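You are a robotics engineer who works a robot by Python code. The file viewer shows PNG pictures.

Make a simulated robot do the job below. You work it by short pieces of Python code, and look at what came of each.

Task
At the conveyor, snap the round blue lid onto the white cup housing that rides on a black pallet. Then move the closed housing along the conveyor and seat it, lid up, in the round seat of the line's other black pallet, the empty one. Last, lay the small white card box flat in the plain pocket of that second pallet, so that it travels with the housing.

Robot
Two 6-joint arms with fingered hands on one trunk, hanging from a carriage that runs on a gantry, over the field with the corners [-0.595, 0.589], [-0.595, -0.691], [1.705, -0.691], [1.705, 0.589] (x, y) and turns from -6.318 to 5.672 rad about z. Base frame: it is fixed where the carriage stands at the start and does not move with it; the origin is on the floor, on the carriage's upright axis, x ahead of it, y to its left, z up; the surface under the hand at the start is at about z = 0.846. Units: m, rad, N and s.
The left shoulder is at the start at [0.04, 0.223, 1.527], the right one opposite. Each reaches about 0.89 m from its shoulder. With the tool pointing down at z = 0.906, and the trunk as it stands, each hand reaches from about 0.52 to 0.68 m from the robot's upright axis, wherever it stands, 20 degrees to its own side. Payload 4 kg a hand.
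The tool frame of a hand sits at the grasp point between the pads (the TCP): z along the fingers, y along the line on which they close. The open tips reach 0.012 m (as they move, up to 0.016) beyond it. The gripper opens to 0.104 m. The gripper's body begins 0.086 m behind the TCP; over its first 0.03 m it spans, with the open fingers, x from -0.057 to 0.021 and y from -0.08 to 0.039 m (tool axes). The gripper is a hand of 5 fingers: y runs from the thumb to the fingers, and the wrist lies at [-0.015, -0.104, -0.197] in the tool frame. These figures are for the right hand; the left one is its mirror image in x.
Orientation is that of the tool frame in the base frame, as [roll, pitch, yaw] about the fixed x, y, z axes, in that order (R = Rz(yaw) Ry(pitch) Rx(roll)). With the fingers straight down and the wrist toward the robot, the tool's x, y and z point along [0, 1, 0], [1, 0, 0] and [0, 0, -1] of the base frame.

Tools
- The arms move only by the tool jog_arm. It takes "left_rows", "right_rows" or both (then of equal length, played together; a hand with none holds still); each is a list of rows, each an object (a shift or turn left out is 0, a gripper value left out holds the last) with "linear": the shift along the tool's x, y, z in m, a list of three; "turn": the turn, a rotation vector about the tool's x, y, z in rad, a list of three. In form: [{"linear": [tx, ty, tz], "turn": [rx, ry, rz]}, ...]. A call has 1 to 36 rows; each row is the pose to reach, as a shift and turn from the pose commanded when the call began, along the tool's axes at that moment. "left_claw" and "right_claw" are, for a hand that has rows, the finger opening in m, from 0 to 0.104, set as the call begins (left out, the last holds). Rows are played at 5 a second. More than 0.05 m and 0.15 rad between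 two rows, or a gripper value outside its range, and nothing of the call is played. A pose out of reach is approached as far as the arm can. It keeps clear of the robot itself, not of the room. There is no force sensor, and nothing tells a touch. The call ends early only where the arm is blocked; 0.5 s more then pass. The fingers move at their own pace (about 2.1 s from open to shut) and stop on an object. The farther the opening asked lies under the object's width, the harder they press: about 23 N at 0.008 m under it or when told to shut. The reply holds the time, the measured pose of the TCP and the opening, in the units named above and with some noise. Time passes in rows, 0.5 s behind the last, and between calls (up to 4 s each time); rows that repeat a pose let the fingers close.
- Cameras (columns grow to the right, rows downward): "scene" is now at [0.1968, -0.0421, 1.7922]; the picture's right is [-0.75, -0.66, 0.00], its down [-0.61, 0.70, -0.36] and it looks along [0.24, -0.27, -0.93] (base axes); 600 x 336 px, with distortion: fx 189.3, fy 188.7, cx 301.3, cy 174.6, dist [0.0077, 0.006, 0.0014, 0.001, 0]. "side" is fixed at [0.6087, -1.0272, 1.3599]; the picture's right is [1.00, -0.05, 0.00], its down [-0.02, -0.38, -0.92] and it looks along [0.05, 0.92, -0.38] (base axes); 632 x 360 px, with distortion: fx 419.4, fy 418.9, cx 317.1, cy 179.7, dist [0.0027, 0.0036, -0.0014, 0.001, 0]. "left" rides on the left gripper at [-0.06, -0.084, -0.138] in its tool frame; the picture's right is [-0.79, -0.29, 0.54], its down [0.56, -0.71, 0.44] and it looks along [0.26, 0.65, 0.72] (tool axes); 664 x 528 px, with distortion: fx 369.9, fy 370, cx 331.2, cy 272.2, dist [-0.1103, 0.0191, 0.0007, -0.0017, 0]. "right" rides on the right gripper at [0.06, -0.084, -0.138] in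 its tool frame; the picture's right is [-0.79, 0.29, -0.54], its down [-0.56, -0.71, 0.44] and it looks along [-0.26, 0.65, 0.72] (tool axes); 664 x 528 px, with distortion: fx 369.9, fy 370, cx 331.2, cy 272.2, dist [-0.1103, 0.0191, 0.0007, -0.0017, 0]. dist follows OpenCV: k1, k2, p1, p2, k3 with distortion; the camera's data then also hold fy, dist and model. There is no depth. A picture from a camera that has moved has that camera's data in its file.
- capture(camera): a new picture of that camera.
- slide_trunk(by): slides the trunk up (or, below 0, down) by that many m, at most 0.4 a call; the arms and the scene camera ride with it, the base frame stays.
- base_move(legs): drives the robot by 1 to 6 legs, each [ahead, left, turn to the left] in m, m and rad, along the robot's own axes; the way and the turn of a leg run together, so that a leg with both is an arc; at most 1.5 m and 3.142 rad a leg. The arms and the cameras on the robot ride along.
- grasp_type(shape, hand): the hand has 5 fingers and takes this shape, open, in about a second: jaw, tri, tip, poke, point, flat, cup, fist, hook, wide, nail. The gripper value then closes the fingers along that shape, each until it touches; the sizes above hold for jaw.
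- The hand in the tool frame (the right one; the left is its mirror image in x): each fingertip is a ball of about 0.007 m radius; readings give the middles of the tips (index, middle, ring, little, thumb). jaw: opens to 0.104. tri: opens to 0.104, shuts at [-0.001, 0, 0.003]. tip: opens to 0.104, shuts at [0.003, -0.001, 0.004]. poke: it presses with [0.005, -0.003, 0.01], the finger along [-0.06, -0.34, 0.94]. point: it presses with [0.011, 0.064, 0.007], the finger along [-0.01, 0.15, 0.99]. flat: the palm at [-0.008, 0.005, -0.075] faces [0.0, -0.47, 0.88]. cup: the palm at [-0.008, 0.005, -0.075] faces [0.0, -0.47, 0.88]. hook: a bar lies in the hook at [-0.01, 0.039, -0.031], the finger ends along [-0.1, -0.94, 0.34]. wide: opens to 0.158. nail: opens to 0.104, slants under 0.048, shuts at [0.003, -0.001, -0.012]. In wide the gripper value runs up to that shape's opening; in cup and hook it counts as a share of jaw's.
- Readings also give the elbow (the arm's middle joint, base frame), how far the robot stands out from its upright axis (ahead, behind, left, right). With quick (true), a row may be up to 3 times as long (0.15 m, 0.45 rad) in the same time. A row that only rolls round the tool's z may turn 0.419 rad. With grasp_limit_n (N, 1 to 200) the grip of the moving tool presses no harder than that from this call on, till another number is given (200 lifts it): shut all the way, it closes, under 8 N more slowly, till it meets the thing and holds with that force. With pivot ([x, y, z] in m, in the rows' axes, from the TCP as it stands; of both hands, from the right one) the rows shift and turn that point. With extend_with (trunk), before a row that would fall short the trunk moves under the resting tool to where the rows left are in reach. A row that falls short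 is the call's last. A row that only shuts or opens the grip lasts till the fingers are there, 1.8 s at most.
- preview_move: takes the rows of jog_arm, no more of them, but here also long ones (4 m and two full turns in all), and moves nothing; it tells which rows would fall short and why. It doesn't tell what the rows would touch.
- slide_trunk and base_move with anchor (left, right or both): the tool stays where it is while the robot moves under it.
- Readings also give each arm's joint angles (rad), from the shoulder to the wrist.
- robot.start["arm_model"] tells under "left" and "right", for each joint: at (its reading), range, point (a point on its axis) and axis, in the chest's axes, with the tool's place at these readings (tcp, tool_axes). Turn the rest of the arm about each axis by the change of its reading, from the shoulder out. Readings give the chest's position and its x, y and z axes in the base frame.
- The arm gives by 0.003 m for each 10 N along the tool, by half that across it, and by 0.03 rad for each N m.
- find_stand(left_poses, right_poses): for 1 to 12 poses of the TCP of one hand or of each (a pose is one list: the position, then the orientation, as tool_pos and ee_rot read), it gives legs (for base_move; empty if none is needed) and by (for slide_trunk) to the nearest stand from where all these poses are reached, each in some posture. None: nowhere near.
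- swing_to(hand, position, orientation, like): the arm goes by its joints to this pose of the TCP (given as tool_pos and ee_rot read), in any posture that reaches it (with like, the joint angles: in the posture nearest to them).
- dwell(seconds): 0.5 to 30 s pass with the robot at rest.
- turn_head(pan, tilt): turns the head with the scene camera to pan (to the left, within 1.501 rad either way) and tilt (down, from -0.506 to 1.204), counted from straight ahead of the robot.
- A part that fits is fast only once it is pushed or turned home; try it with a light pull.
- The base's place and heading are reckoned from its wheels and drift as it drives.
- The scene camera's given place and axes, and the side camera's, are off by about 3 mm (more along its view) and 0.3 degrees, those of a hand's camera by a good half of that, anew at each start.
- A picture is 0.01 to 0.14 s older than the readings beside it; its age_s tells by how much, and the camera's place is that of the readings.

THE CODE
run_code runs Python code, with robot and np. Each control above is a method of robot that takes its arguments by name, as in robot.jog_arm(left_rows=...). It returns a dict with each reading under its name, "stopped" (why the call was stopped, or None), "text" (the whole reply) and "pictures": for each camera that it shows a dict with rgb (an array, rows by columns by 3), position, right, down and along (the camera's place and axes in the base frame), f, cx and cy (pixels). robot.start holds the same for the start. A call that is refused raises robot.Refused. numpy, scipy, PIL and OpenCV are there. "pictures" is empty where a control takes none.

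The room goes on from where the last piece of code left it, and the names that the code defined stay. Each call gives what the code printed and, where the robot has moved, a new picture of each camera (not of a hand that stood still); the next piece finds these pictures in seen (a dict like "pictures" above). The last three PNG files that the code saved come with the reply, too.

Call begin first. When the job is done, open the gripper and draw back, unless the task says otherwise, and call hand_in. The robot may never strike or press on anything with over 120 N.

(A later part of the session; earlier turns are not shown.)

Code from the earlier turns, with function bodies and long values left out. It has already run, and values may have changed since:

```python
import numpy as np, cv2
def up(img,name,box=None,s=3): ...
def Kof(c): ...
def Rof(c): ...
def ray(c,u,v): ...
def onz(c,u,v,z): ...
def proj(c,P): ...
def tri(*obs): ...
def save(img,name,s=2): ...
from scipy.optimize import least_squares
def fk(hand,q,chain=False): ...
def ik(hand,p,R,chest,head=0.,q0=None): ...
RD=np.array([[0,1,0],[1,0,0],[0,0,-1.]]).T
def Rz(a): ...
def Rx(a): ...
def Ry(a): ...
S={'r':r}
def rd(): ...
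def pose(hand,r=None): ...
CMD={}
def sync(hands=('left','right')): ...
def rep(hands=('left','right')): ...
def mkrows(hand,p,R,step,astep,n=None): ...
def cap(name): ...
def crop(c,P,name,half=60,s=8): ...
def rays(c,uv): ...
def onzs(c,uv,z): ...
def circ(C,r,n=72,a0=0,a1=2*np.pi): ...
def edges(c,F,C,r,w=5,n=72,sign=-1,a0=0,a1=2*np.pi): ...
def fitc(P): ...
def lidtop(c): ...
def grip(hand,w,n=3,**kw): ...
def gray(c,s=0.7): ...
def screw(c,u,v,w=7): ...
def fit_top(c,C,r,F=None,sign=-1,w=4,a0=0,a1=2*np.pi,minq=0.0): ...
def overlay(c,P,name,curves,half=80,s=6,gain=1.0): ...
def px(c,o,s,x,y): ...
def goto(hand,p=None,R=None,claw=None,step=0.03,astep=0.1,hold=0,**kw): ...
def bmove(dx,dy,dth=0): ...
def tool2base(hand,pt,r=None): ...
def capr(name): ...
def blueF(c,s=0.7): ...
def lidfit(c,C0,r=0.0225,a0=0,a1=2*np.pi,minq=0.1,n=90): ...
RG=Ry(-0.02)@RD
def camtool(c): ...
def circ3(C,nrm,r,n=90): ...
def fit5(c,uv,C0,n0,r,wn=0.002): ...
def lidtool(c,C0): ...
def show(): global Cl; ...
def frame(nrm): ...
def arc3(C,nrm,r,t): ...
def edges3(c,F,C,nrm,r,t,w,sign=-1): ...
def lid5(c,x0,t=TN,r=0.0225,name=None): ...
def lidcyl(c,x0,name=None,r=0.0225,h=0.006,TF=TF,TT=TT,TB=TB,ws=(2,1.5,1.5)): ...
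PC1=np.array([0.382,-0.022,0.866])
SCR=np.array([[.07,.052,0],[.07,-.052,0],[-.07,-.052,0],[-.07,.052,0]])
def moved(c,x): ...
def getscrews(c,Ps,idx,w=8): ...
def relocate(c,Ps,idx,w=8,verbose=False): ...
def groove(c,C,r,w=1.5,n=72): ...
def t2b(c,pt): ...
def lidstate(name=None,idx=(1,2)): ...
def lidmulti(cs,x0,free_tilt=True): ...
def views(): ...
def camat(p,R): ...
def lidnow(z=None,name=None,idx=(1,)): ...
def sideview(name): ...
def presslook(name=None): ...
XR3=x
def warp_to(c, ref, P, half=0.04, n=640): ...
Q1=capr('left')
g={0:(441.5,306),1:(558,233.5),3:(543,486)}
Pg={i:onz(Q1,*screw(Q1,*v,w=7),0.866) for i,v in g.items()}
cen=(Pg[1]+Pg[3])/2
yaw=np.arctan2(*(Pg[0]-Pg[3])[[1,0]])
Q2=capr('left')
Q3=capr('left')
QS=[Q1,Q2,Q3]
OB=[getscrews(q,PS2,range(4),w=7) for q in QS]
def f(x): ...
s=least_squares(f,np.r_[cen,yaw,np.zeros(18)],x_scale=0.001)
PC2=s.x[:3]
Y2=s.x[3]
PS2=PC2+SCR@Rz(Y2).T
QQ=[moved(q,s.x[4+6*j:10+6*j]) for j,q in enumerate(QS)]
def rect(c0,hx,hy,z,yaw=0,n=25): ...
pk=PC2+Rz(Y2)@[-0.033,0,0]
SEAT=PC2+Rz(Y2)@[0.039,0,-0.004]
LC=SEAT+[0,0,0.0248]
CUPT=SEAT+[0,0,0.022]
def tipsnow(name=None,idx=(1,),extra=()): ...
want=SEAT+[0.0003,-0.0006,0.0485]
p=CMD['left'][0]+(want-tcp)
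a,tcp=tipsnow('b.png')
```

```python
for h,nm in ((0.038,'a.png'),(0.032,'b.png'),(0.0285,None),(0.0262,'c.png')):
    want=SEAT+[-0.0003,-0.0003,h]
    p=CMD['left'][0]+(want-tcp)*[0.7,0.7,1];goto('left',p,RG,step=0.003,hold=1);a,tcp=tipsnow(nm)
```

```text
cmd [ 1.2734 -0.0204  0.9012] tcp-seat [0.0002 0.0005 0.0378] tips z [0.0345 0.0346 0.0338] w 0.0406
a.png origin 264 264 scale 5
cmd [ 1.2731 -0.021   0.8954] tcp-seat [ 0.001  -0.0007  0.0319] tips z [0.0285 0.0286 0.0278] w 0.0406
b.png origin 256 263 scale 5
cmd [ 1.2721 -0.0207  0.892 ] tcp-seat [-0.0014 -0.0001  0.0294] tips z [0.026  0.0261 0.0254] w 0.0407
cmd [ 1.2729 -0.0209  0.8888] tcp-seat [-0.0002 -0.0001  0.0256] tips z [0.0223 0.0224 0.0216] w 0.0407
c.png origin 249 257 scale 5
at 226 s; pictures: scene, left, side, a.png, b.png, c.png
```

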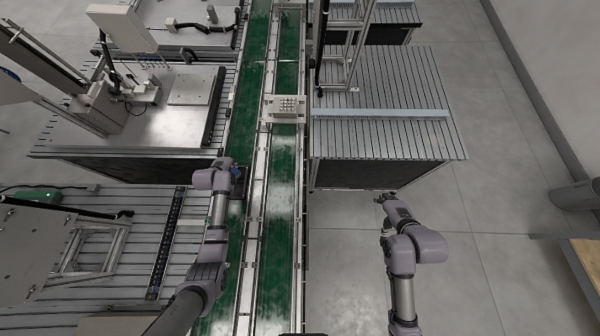

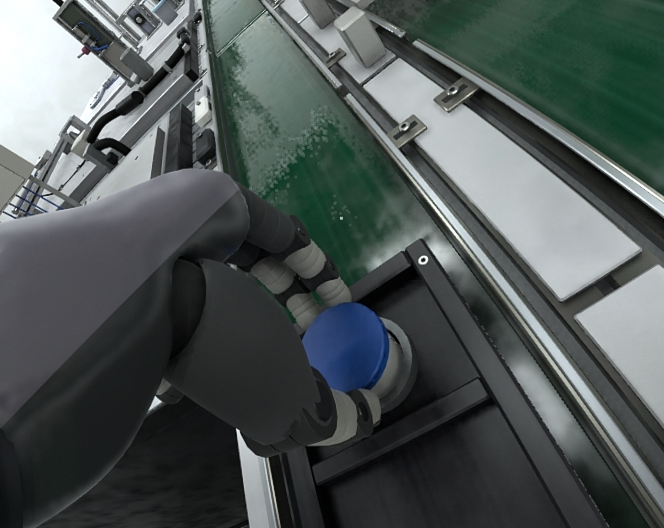

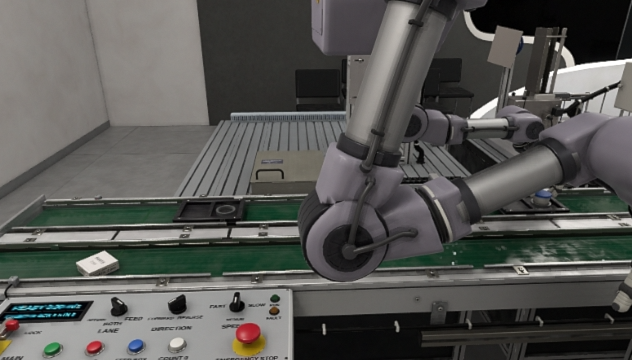

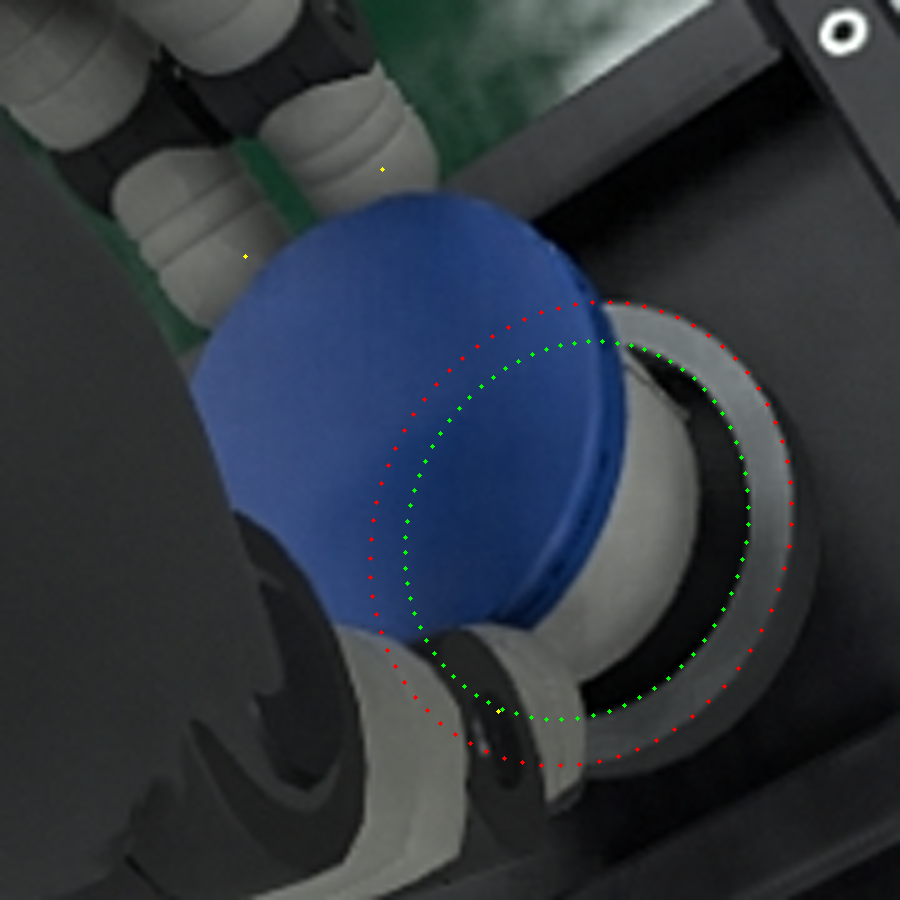

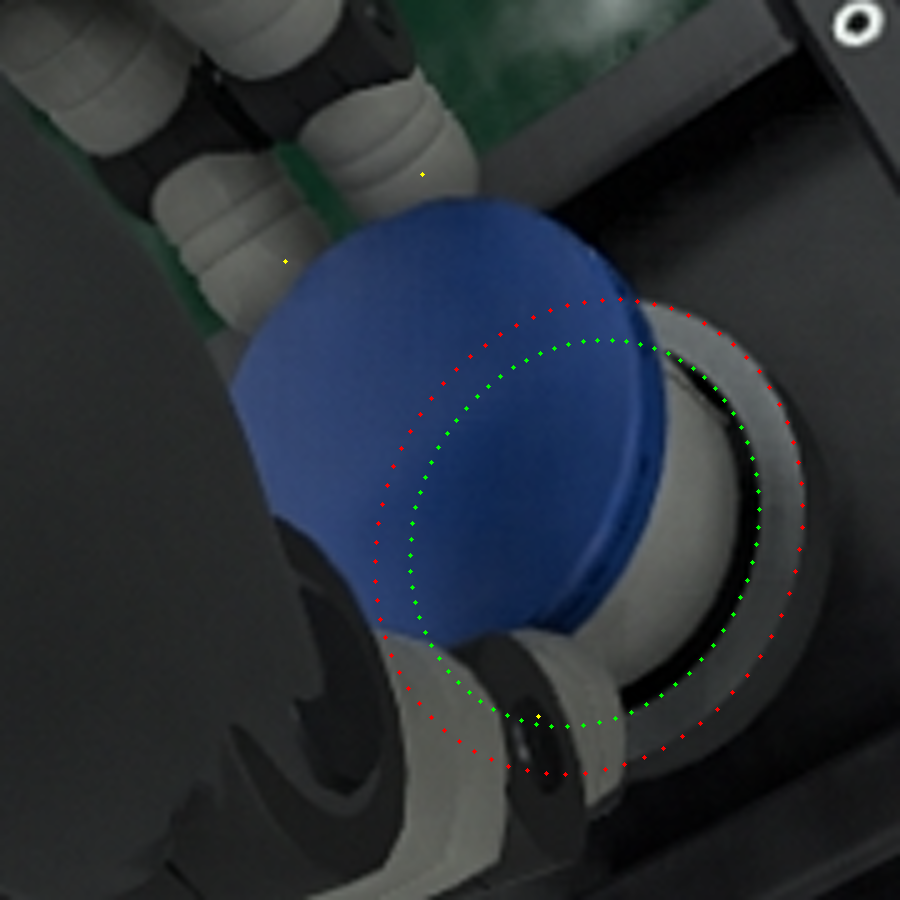

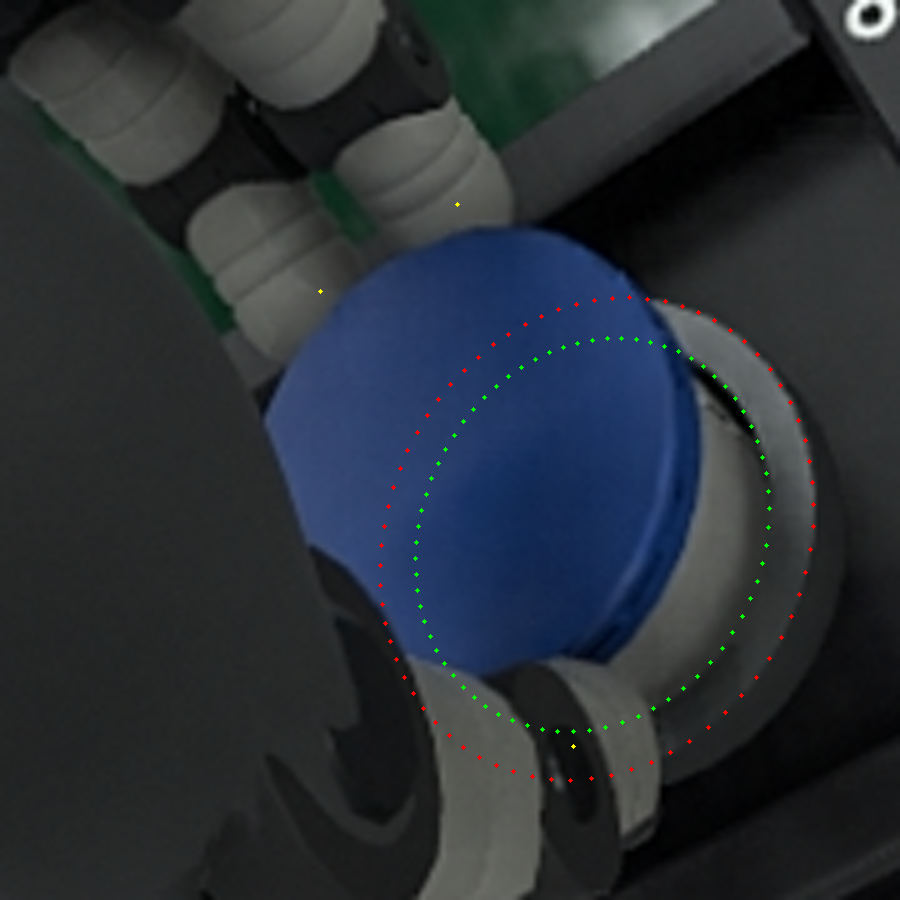

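```python
p=CMD['left'][0]+[0.0003,0,-0.001];goto('left',p,RG,hold=1);a,tcp=tipsnow()
grip('left',0.062,6);a,tcp=tipsnow()
goto('left',p+[0,0,0.04],RG,step=0.008)
dP=PC2-PC1
def views2():
    goto('left',dP+[0.40,0.0,0.955],RD,claw=0.08,step=0.02,hold=1);b1=relocate(capr('left'),PS2,[0,1,2])
    goto('left',dP+[0.36,0.02,0.955],Ry(-0.3)@RD,hold=1);b2=relocate(capr('left'),PS2,[0,1,2])
    goto('left',dP+[0.45,0.03,0.99],Ry(0.25)@RD,hold=1);b3=relocate(capr('left'),PS2,[0,1])
    return b1,b2,b3
V4=views2()
x,e=lidmulti(list(V4),[*LC,0.0231,0,0],free_tilt=False);x,e=lidmulti(list(V4),x);print(x,x[:3]-SEAT,e,'first seat:',XR3[2]-0.862);XR4=x
for c,nm in zip(V4[1:],('b.png','c.png')):
    overlay(c,CUPT,nm,[circ3(x[:3],[x[4],x[5],1],x[3]),circ(SEAT,0.025)],half=55,s=8)
```

```text
cmd [ 1.2732 -0.0209  0.8878] tcp-seat [-0.001  -0.0001  0.0252] tips z [0.0218 0.0219 0.0211] w 0.0407
cmd [ 1.2732 -0.0209  0.8878] tcp-seat [-0.0011 -0.      0.025 ] tips z [0.0215 0.0214 0.0217] w 0.0621
[ 1.2738 -0.0215  0.8885  0.0231 -0.0118 -0.0116] [-0.0011  0.0001  0.0248] 0.0002043070525493615 first seat: 0.02480385483323766
b.png origin 387 254 scale 8
c.png origin 433 303 scale 8
at 234 s; pictures: scene, left, side, b.png, c.png
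```

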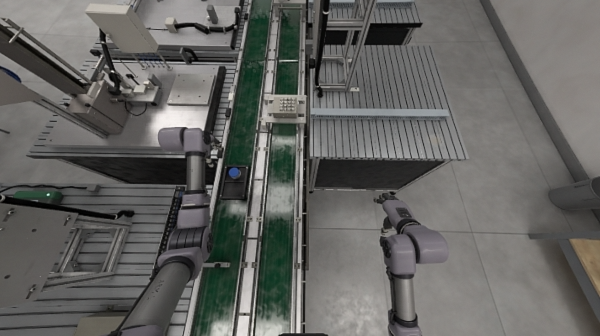

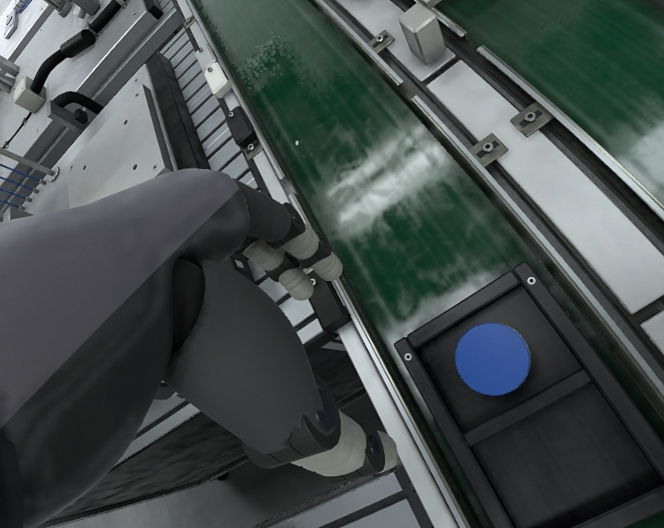

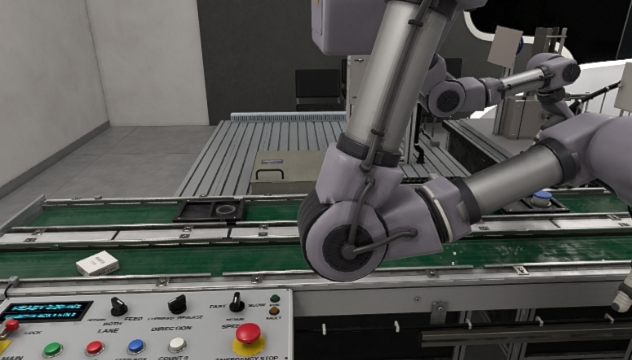

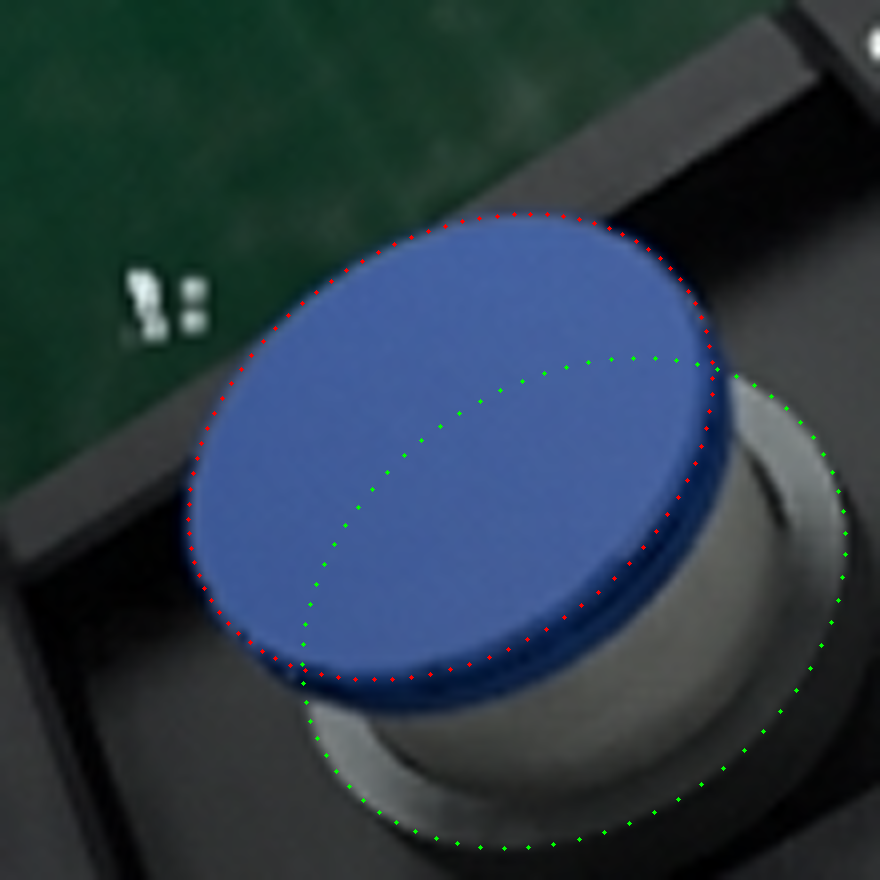

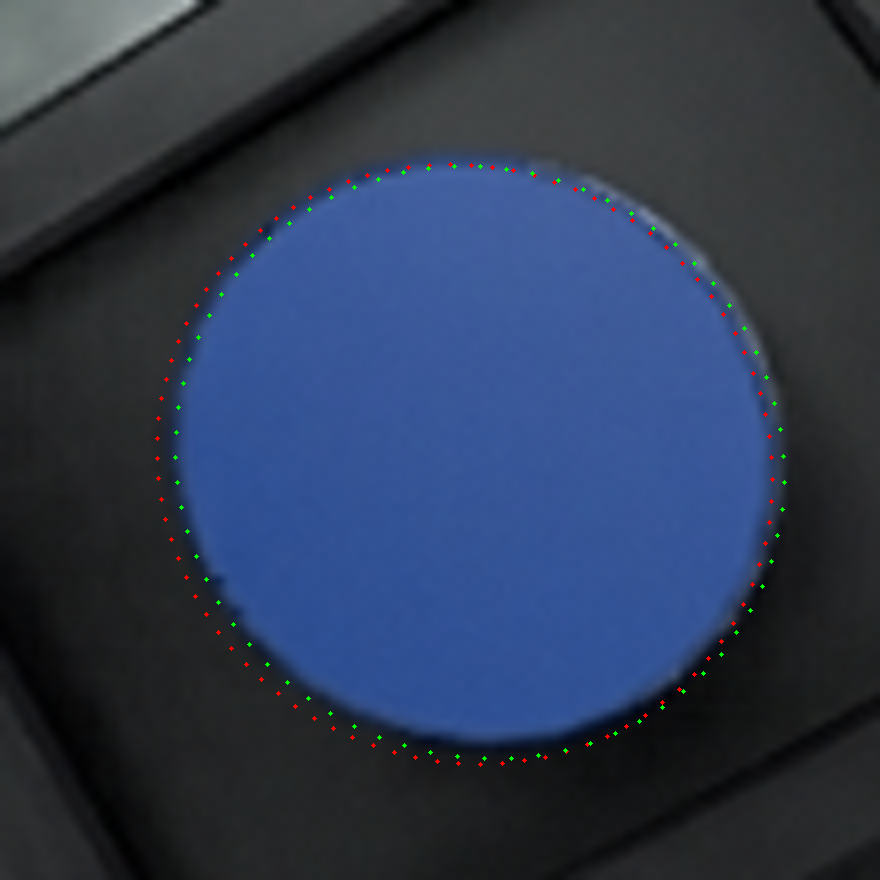

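```python
goto('left',[1.25,-0.06,1.04],RD)
bx,by,bh=S['r']['robot x, y, heading']
d=Rz(-bh)@np.array([-0.33-bx,-0.50-by,0])
bmove(d[0],d[1],0);rep()
BOX=np.array([0.188,-0.2575,0.868])
goto('left',[0.15,-0.22,0.99],RD,claw=0.104,hold=1);X1=capr('left');crop(X1,BOX,'a.png',90,5)
goto('left',[0.21,-0.20,0.99],Ry(0.25)@RD,hold=1);X2=capr('left');crop(X2,BOX,'b.png',90,5)
goto('left',[0.12,-0.22,0.95],Ry(-0.3)@RD,hold=1);X3=capr('left');crop(X3,BOX,'c.png',90,5)
```

```text
left [ 0.1902 -0.2088  1.0416] [-3.141 -0.001  1.606] w 0.08 q [ 0.195  0.037  0.     1.883  0.042 -1.433 -0.005] | cmd-meas [0. 0. 0.]
right [ 0.0216 -0.7821  1.0203] [ 3.141 -0.003  1.626] w 0.1039 q [-0.435  0.098  0.     2.405  0.051 -1.321  0.077] | cmd-meas [0. 0. 0.]
t 241.2 base [-0.3221, -0.515, 0.054] chest [-0.319, -0.5172, 1.446] stopped None
a.png origin 356 235 scale 5
b.png origin 403 255 scale 5
c.png origin 346 222 scale 5
at 247 s; pictures: scene, right, left, side, a.png, b.png, c.png
```

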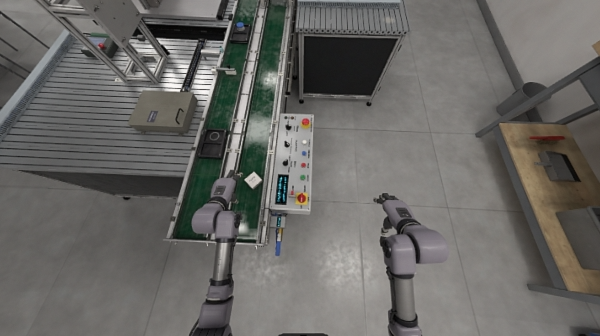

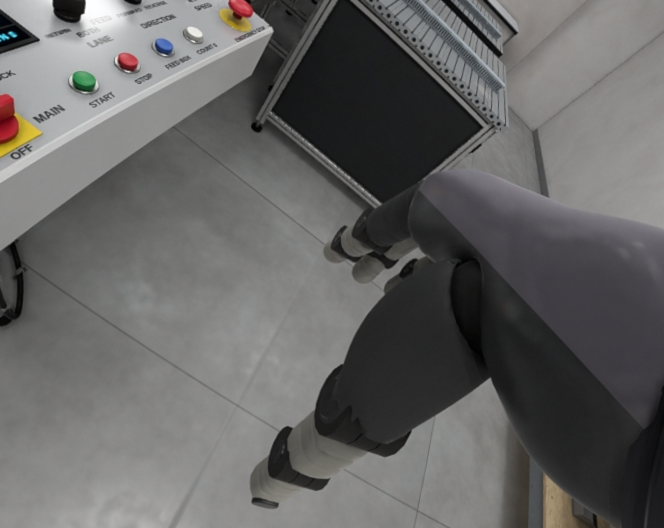

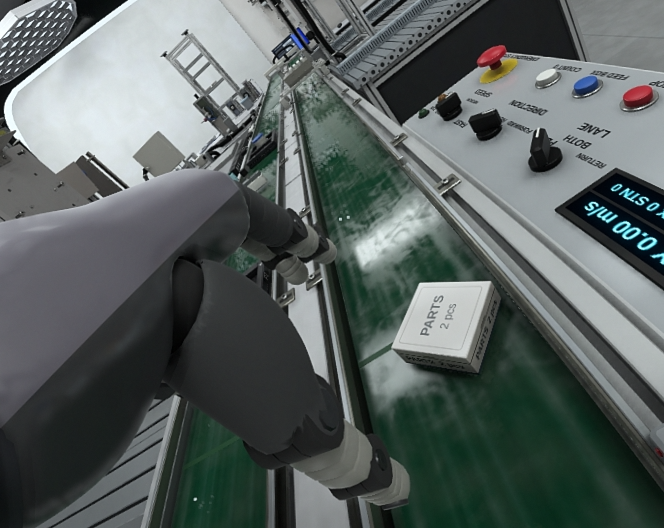

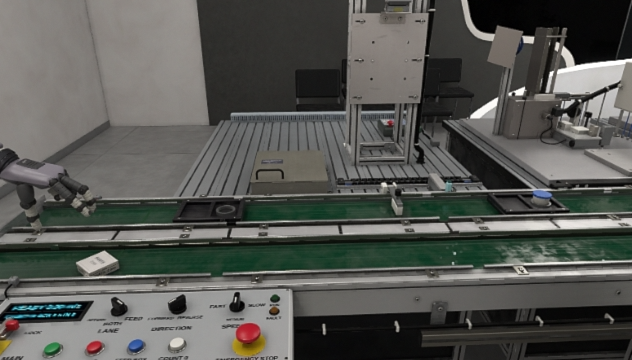

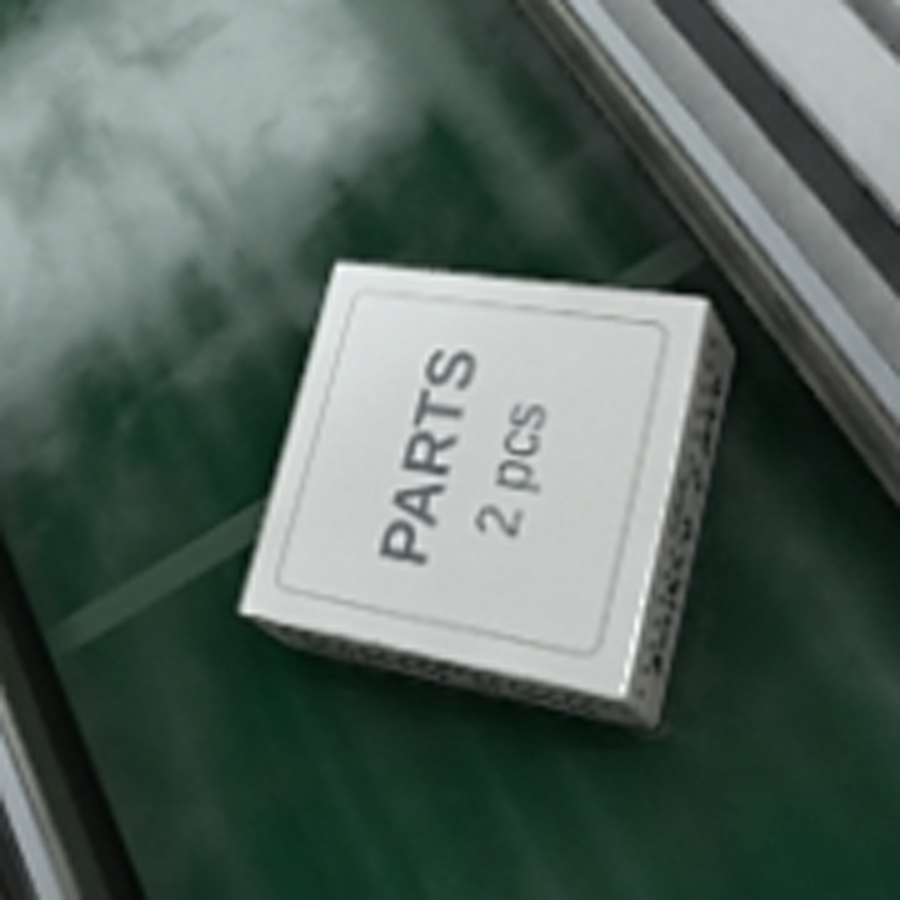

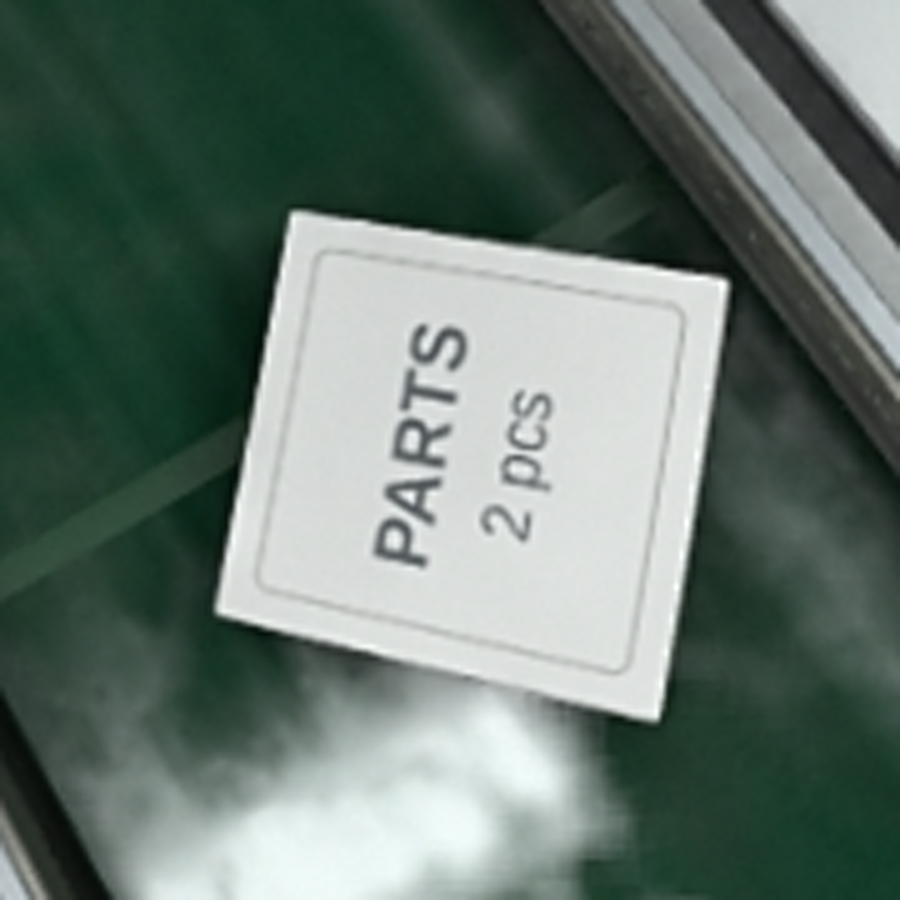

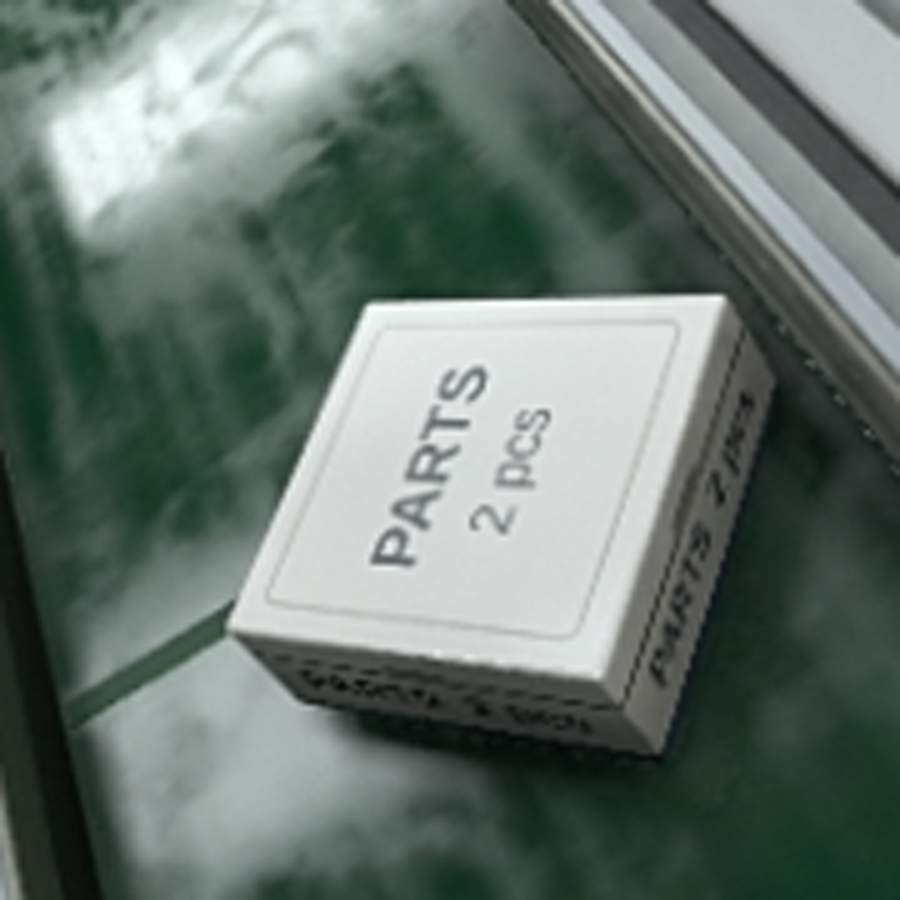

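```python
cs=[(X1,(356,235),[(336,262),(710,297),(626,698),(240,612)]),
    (X2,(403,255),[(291,210),(730,280),(660,722),(215,611)]),
    (X3,(346,222),[(367,302),(724,295),(603,680),(227,630)])]
BC=[]
for i in range(4):
    t=tri(*[px(c,o,5,*q[i]) for c,o,q in cs]);print(t);BC.append(t[0])
BC=np.array(BC);BOX=BC.mean(0);print('centre',BOX)
for i in range(4):
    d=BC[(i+1)%4]-BC[i];print(np.linalg.norm(d),np.degrees(np.arctan2(d[1],d[0])))
print('bottom',tri(px(X1,(356,235),5,658,730),px(X3,(346,222),5,661,755)))
o,d=ray(*px(X3,(346,222),5,661,755));t=((BC[2]-o)[:2]@d[:2])/(d[:2]@d[:2]);print(o+t*d)
print('rail',[onz(*px(X2,(403,255),5,*q),0.866) for q in ((640,60),(880,340))])
```

```text
(array([ 0.2295, -0.2568,  0.8655]), [0.0004, 0.0006, 0.0002])
(array([ 0.189 , -0.3008,  0.8658]), [0.0002, 0.0005, 0.0005])
(array([ 0.1452, -0.2607,  0.8653]), [0.0004, 0.0004, 0.0003])
(array([ 0.1858, -0.2166,  0.8647]), [0.0003, 0.0006, 0.0003])
centre [ 0.1874 -0.2587  0.8653]
0.05975550507987144 -132.61357783526452
0.0593873950658762 137.57205277653793
0.05992790137328789 47.41697869461911
0.05942174146644318 -42.59235071838873
bottom (array([ 0.1451, -0.2604,  0.8458]), [0.0, 0.0])
[ 0.1451 -0.2603  0.8457]
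rail [array([ 0.2208, -0.3096,  0.866 ]), array([ 0.1725, -0.3122,  0.866 ])]
at 247 s; pictures: none, as the robot has not moved
```

```python
BY=np.radians(47.4)
RB=Rz(BY)@RG
ch=S['r']['chest position'];hd=S['r']['robot x, y, heading'][2]
print(ik('left',[0.1874,-0.2587,0.864],RB,ch,hd))
for b,h in (([0.73,-0.45],0),([0.76,-0.50],0),([0.80,-0.52],0.2),([0.90,-0.58],0.4)):
    for z in (0.875,1.0):
        print(b,h,z,ik('left',[1.195,-0.022,z],Rz(np.pi/2)@RG,[*b,1.447],h))
goto('left',[0.17,-0.23,0.97],RD)
pv=robot.preview_move(left_rows=mkrows('left',[0.1874,-0.2587,0.93],RB,0.03,0.1)+mkrows('left',[0.1874,-0.2587,0.864],RB,0.03,0.1,n=1));print(pv['text'])
```

```text
(array([ 0.1696, -0.2212,  0.    ,  1.1732, -0.8259, -0.9719,  1.1106]), 5.262335192714489e-11)
[0.73, -0.45] 0 0.875 (array([ 0.2296,  0.0954,  0.    ,  1.1465, -0.5827, -1.395 ,  1.6597]), 2.509888190500411e-10)
[0.73, -0.45] 0 1.0 (array([ 0.238 ,  0.1248,  0.    ,  1.5407, -0.552 , -1.7317,  1.438 ]), 2.3957871843862964e-10)
[0.76, -0.5] 0 0.875 (array([ 0.1473,  0.206 ,  0.    ,  1.2286, -0.4707, -1.3804,  1.6332]), 2.070640768118765e-11)
[0.76, -0.5] 0 1.0 (array([ 0.1471,  0.2767,  0.    ,  1.6253, -0.3972, -1.7366,  1.4582]), 6.245308071944908e-10)
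[0.8, -0.52] 0.2 0.875 (array([ 0.2258,  0.0693,  0.    ,  1.155 , -0.6097, -1.2816,  1.5092]), 6.206656727951105e-12)
[0.8, -0.52] 0.2 1.0 (array([ 0.2373,  0.0882,  0.    ,  1.5506, -0.5629, -1.6194,  1.2792]), 1.9387322323794405e-08)
[0.9, -0.58] 0.4 0.875 (array([ 0.1715,  0.0679,  0.    ,  1.2306, -0.5872, -1.1795,  1.3359]), 2.9366879651342236e-08)
[0.9, -0.58] 0.4 1.0 (array([ 0.189 ,  0.0855,  0.    ,  1.6231, -0.5206, -1.5275,  1.1128]), 4.8678744817392454e-11)
left hand would fall short: row 6, 7, 8, 9, 10 (row 6: the arm would meet the robot's body; short by 0.004 m and 0.07 rad; another posture of the arm reaches the last pose; with extend_with the robot looks for a place from which the rows are in reach)
left fingertips at the last pose, as now bent (base frame): [[0.234, -0.224, 0.862], [0.22, -0.209, 0.861], [0.162, -0.248, 0.919], [0.148, -0.239, 0.925], [0.147, -0.303, 0.861]]
at 250 s; pictures: scene, left, side
```

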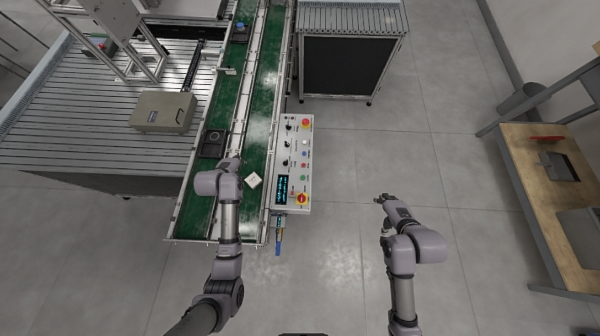

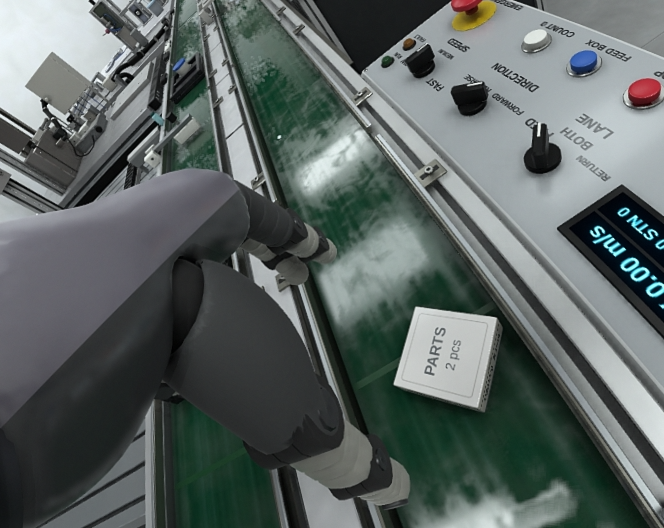

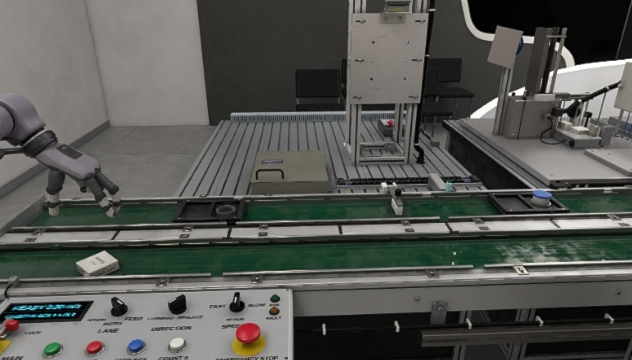

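```python
bmove(0.0,-0.09)
goto('left',[0.1874,-0.2587,0.92],RB,claw=0.078,step=0.02,hold=2);rep(['left'])
c=capr('left');X4=c
tips=tool2base('left',np.array(S['r']['left_fingertips'])[[0,1,4]]);print(tips)
overlay(c,BOX,'a.png',[rect(BOX,0.03,0.03,0.8655,BY),tips],half=110,s=4)
```

```text
left [ 0.1878 -0.2578  0.9204] [3.12  0.002 2.399] w 0.0795 q [ 0.157 -0.056  0.     1.422 -0.559 -1.122  0.899] | cmd-meas [-0.0004 -0.0009 -0.0004]
t 256.0 base [-0.3137, -0.6066, 0.057] chest [-0.3149, -0.6054, 1.4469] stopped None
[[ 0.2269 -0.231   0.917 ]
 [ 0.2125 -0.2167  0.9168]
 [ 0.1564 -0.2922  0.9161]]
a.png origin 278 268 scale 4
at 256 s; pictures: scene, right, left, side, a.png
```

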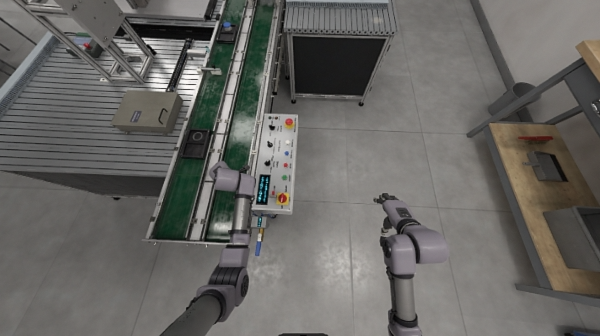

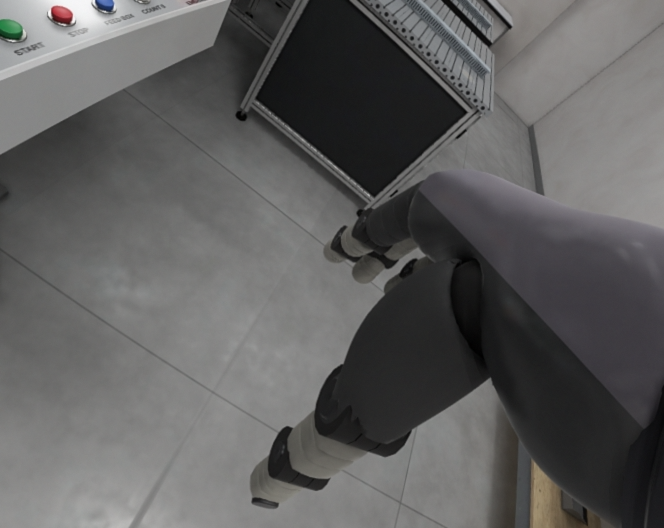

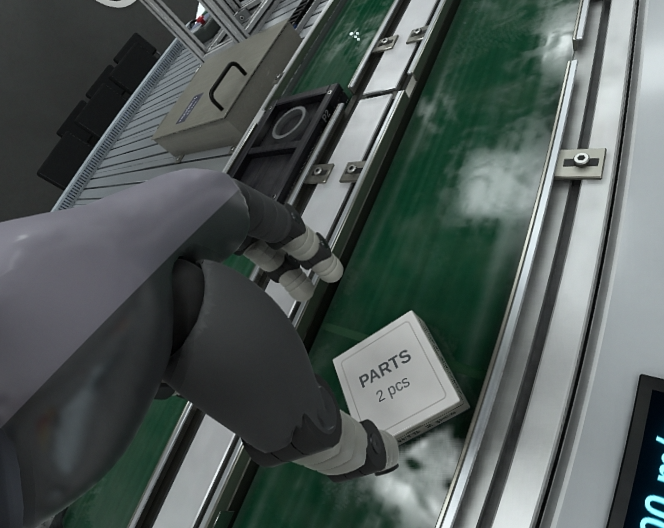

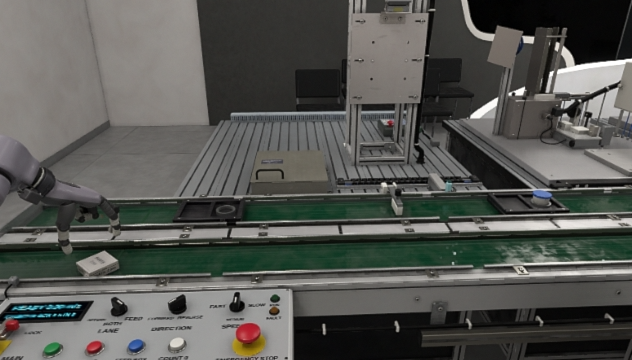

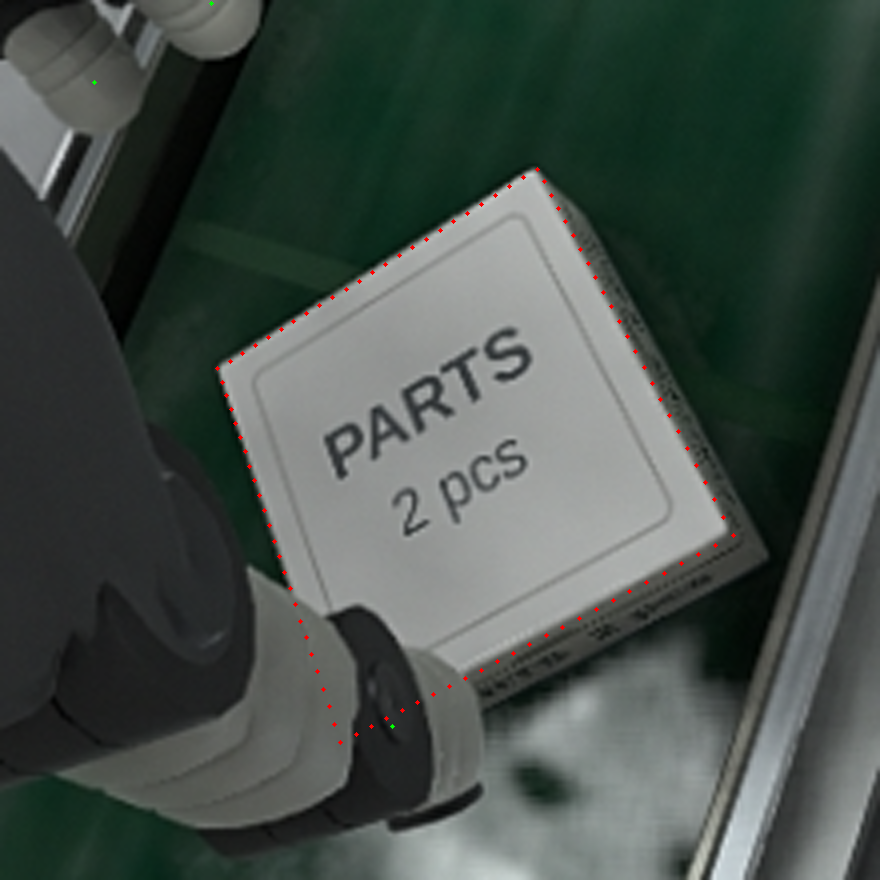

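```python
p=np.array([0.1876,-0.2590,0.863])
goto('left',p,RB,step=0.008,hold=1);rep(['left'])
r=grip('left',0.053,8,grasp_limit_n=8);print(r['left_grip_width'],r['left_fingertips'])
c=capr('left');X5=c
overlay(c,BOX,'a.png',[rect(BOX,0.03,0.03,0.8655,BY),tool2base('left',np.array(S['r']['left_fingertips'])[[0,1,4]])],half=120,s=4)
r=goto('left',p+[0,0,0.025],RB,step=0.005,hold=2);print(r['left_grip_width'],r['left_fingertips'])
c=capr('left');X6=c
overlay(c,BOX+[0,0,0.025],'b.png',[rect(BOX,0.03,0.03,0.8655+0.025,BY),tool2base('left',np.array(S['r']['left_fingertips'])[[0,1,4]])],half=120,s=4)
crop(cap('side'),BOX+[0,0,0.02],'c.png',45,10)
```

```text
left [ 0.1866 -0.2594  0.8612] [3.122 0.001 2.396] w 0.0795 q [ 0.169 -0.045  0.     1.206 -0.613 -0.953  1.025] | cmd-meas [0.001  0.0004 0.0018]
t 258.0 base [-0.3137, -0.6066, 0.057] chest [-0.3148, -0.6054, 1.4469] stopped None
0.0551 [[-0.0085, 0.0342, 0.0039], [0.0101, 0.0355, 0.0041], [0.0267, -0.0051, -0.0638], [0.0436, -0.0091, -0.07], [0.0003, -0.0363, 0.0025]]
a.png origin 210 227 scale 4
0.0552 [[-0.0085, 0.0342, 0.0039], [0.0095, 0.0341, 0.0036], [0.0267, -0.0051, -0.0638], [0.0436, -0.0091, -0.07], [0.0003, -0.0363, 0.0025]]
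b.png origin 214 225 scale 4
c.png origin 49 209 scale 10
at 263 s; pictures: scene, left, side, a.png, b.png, c.png
```

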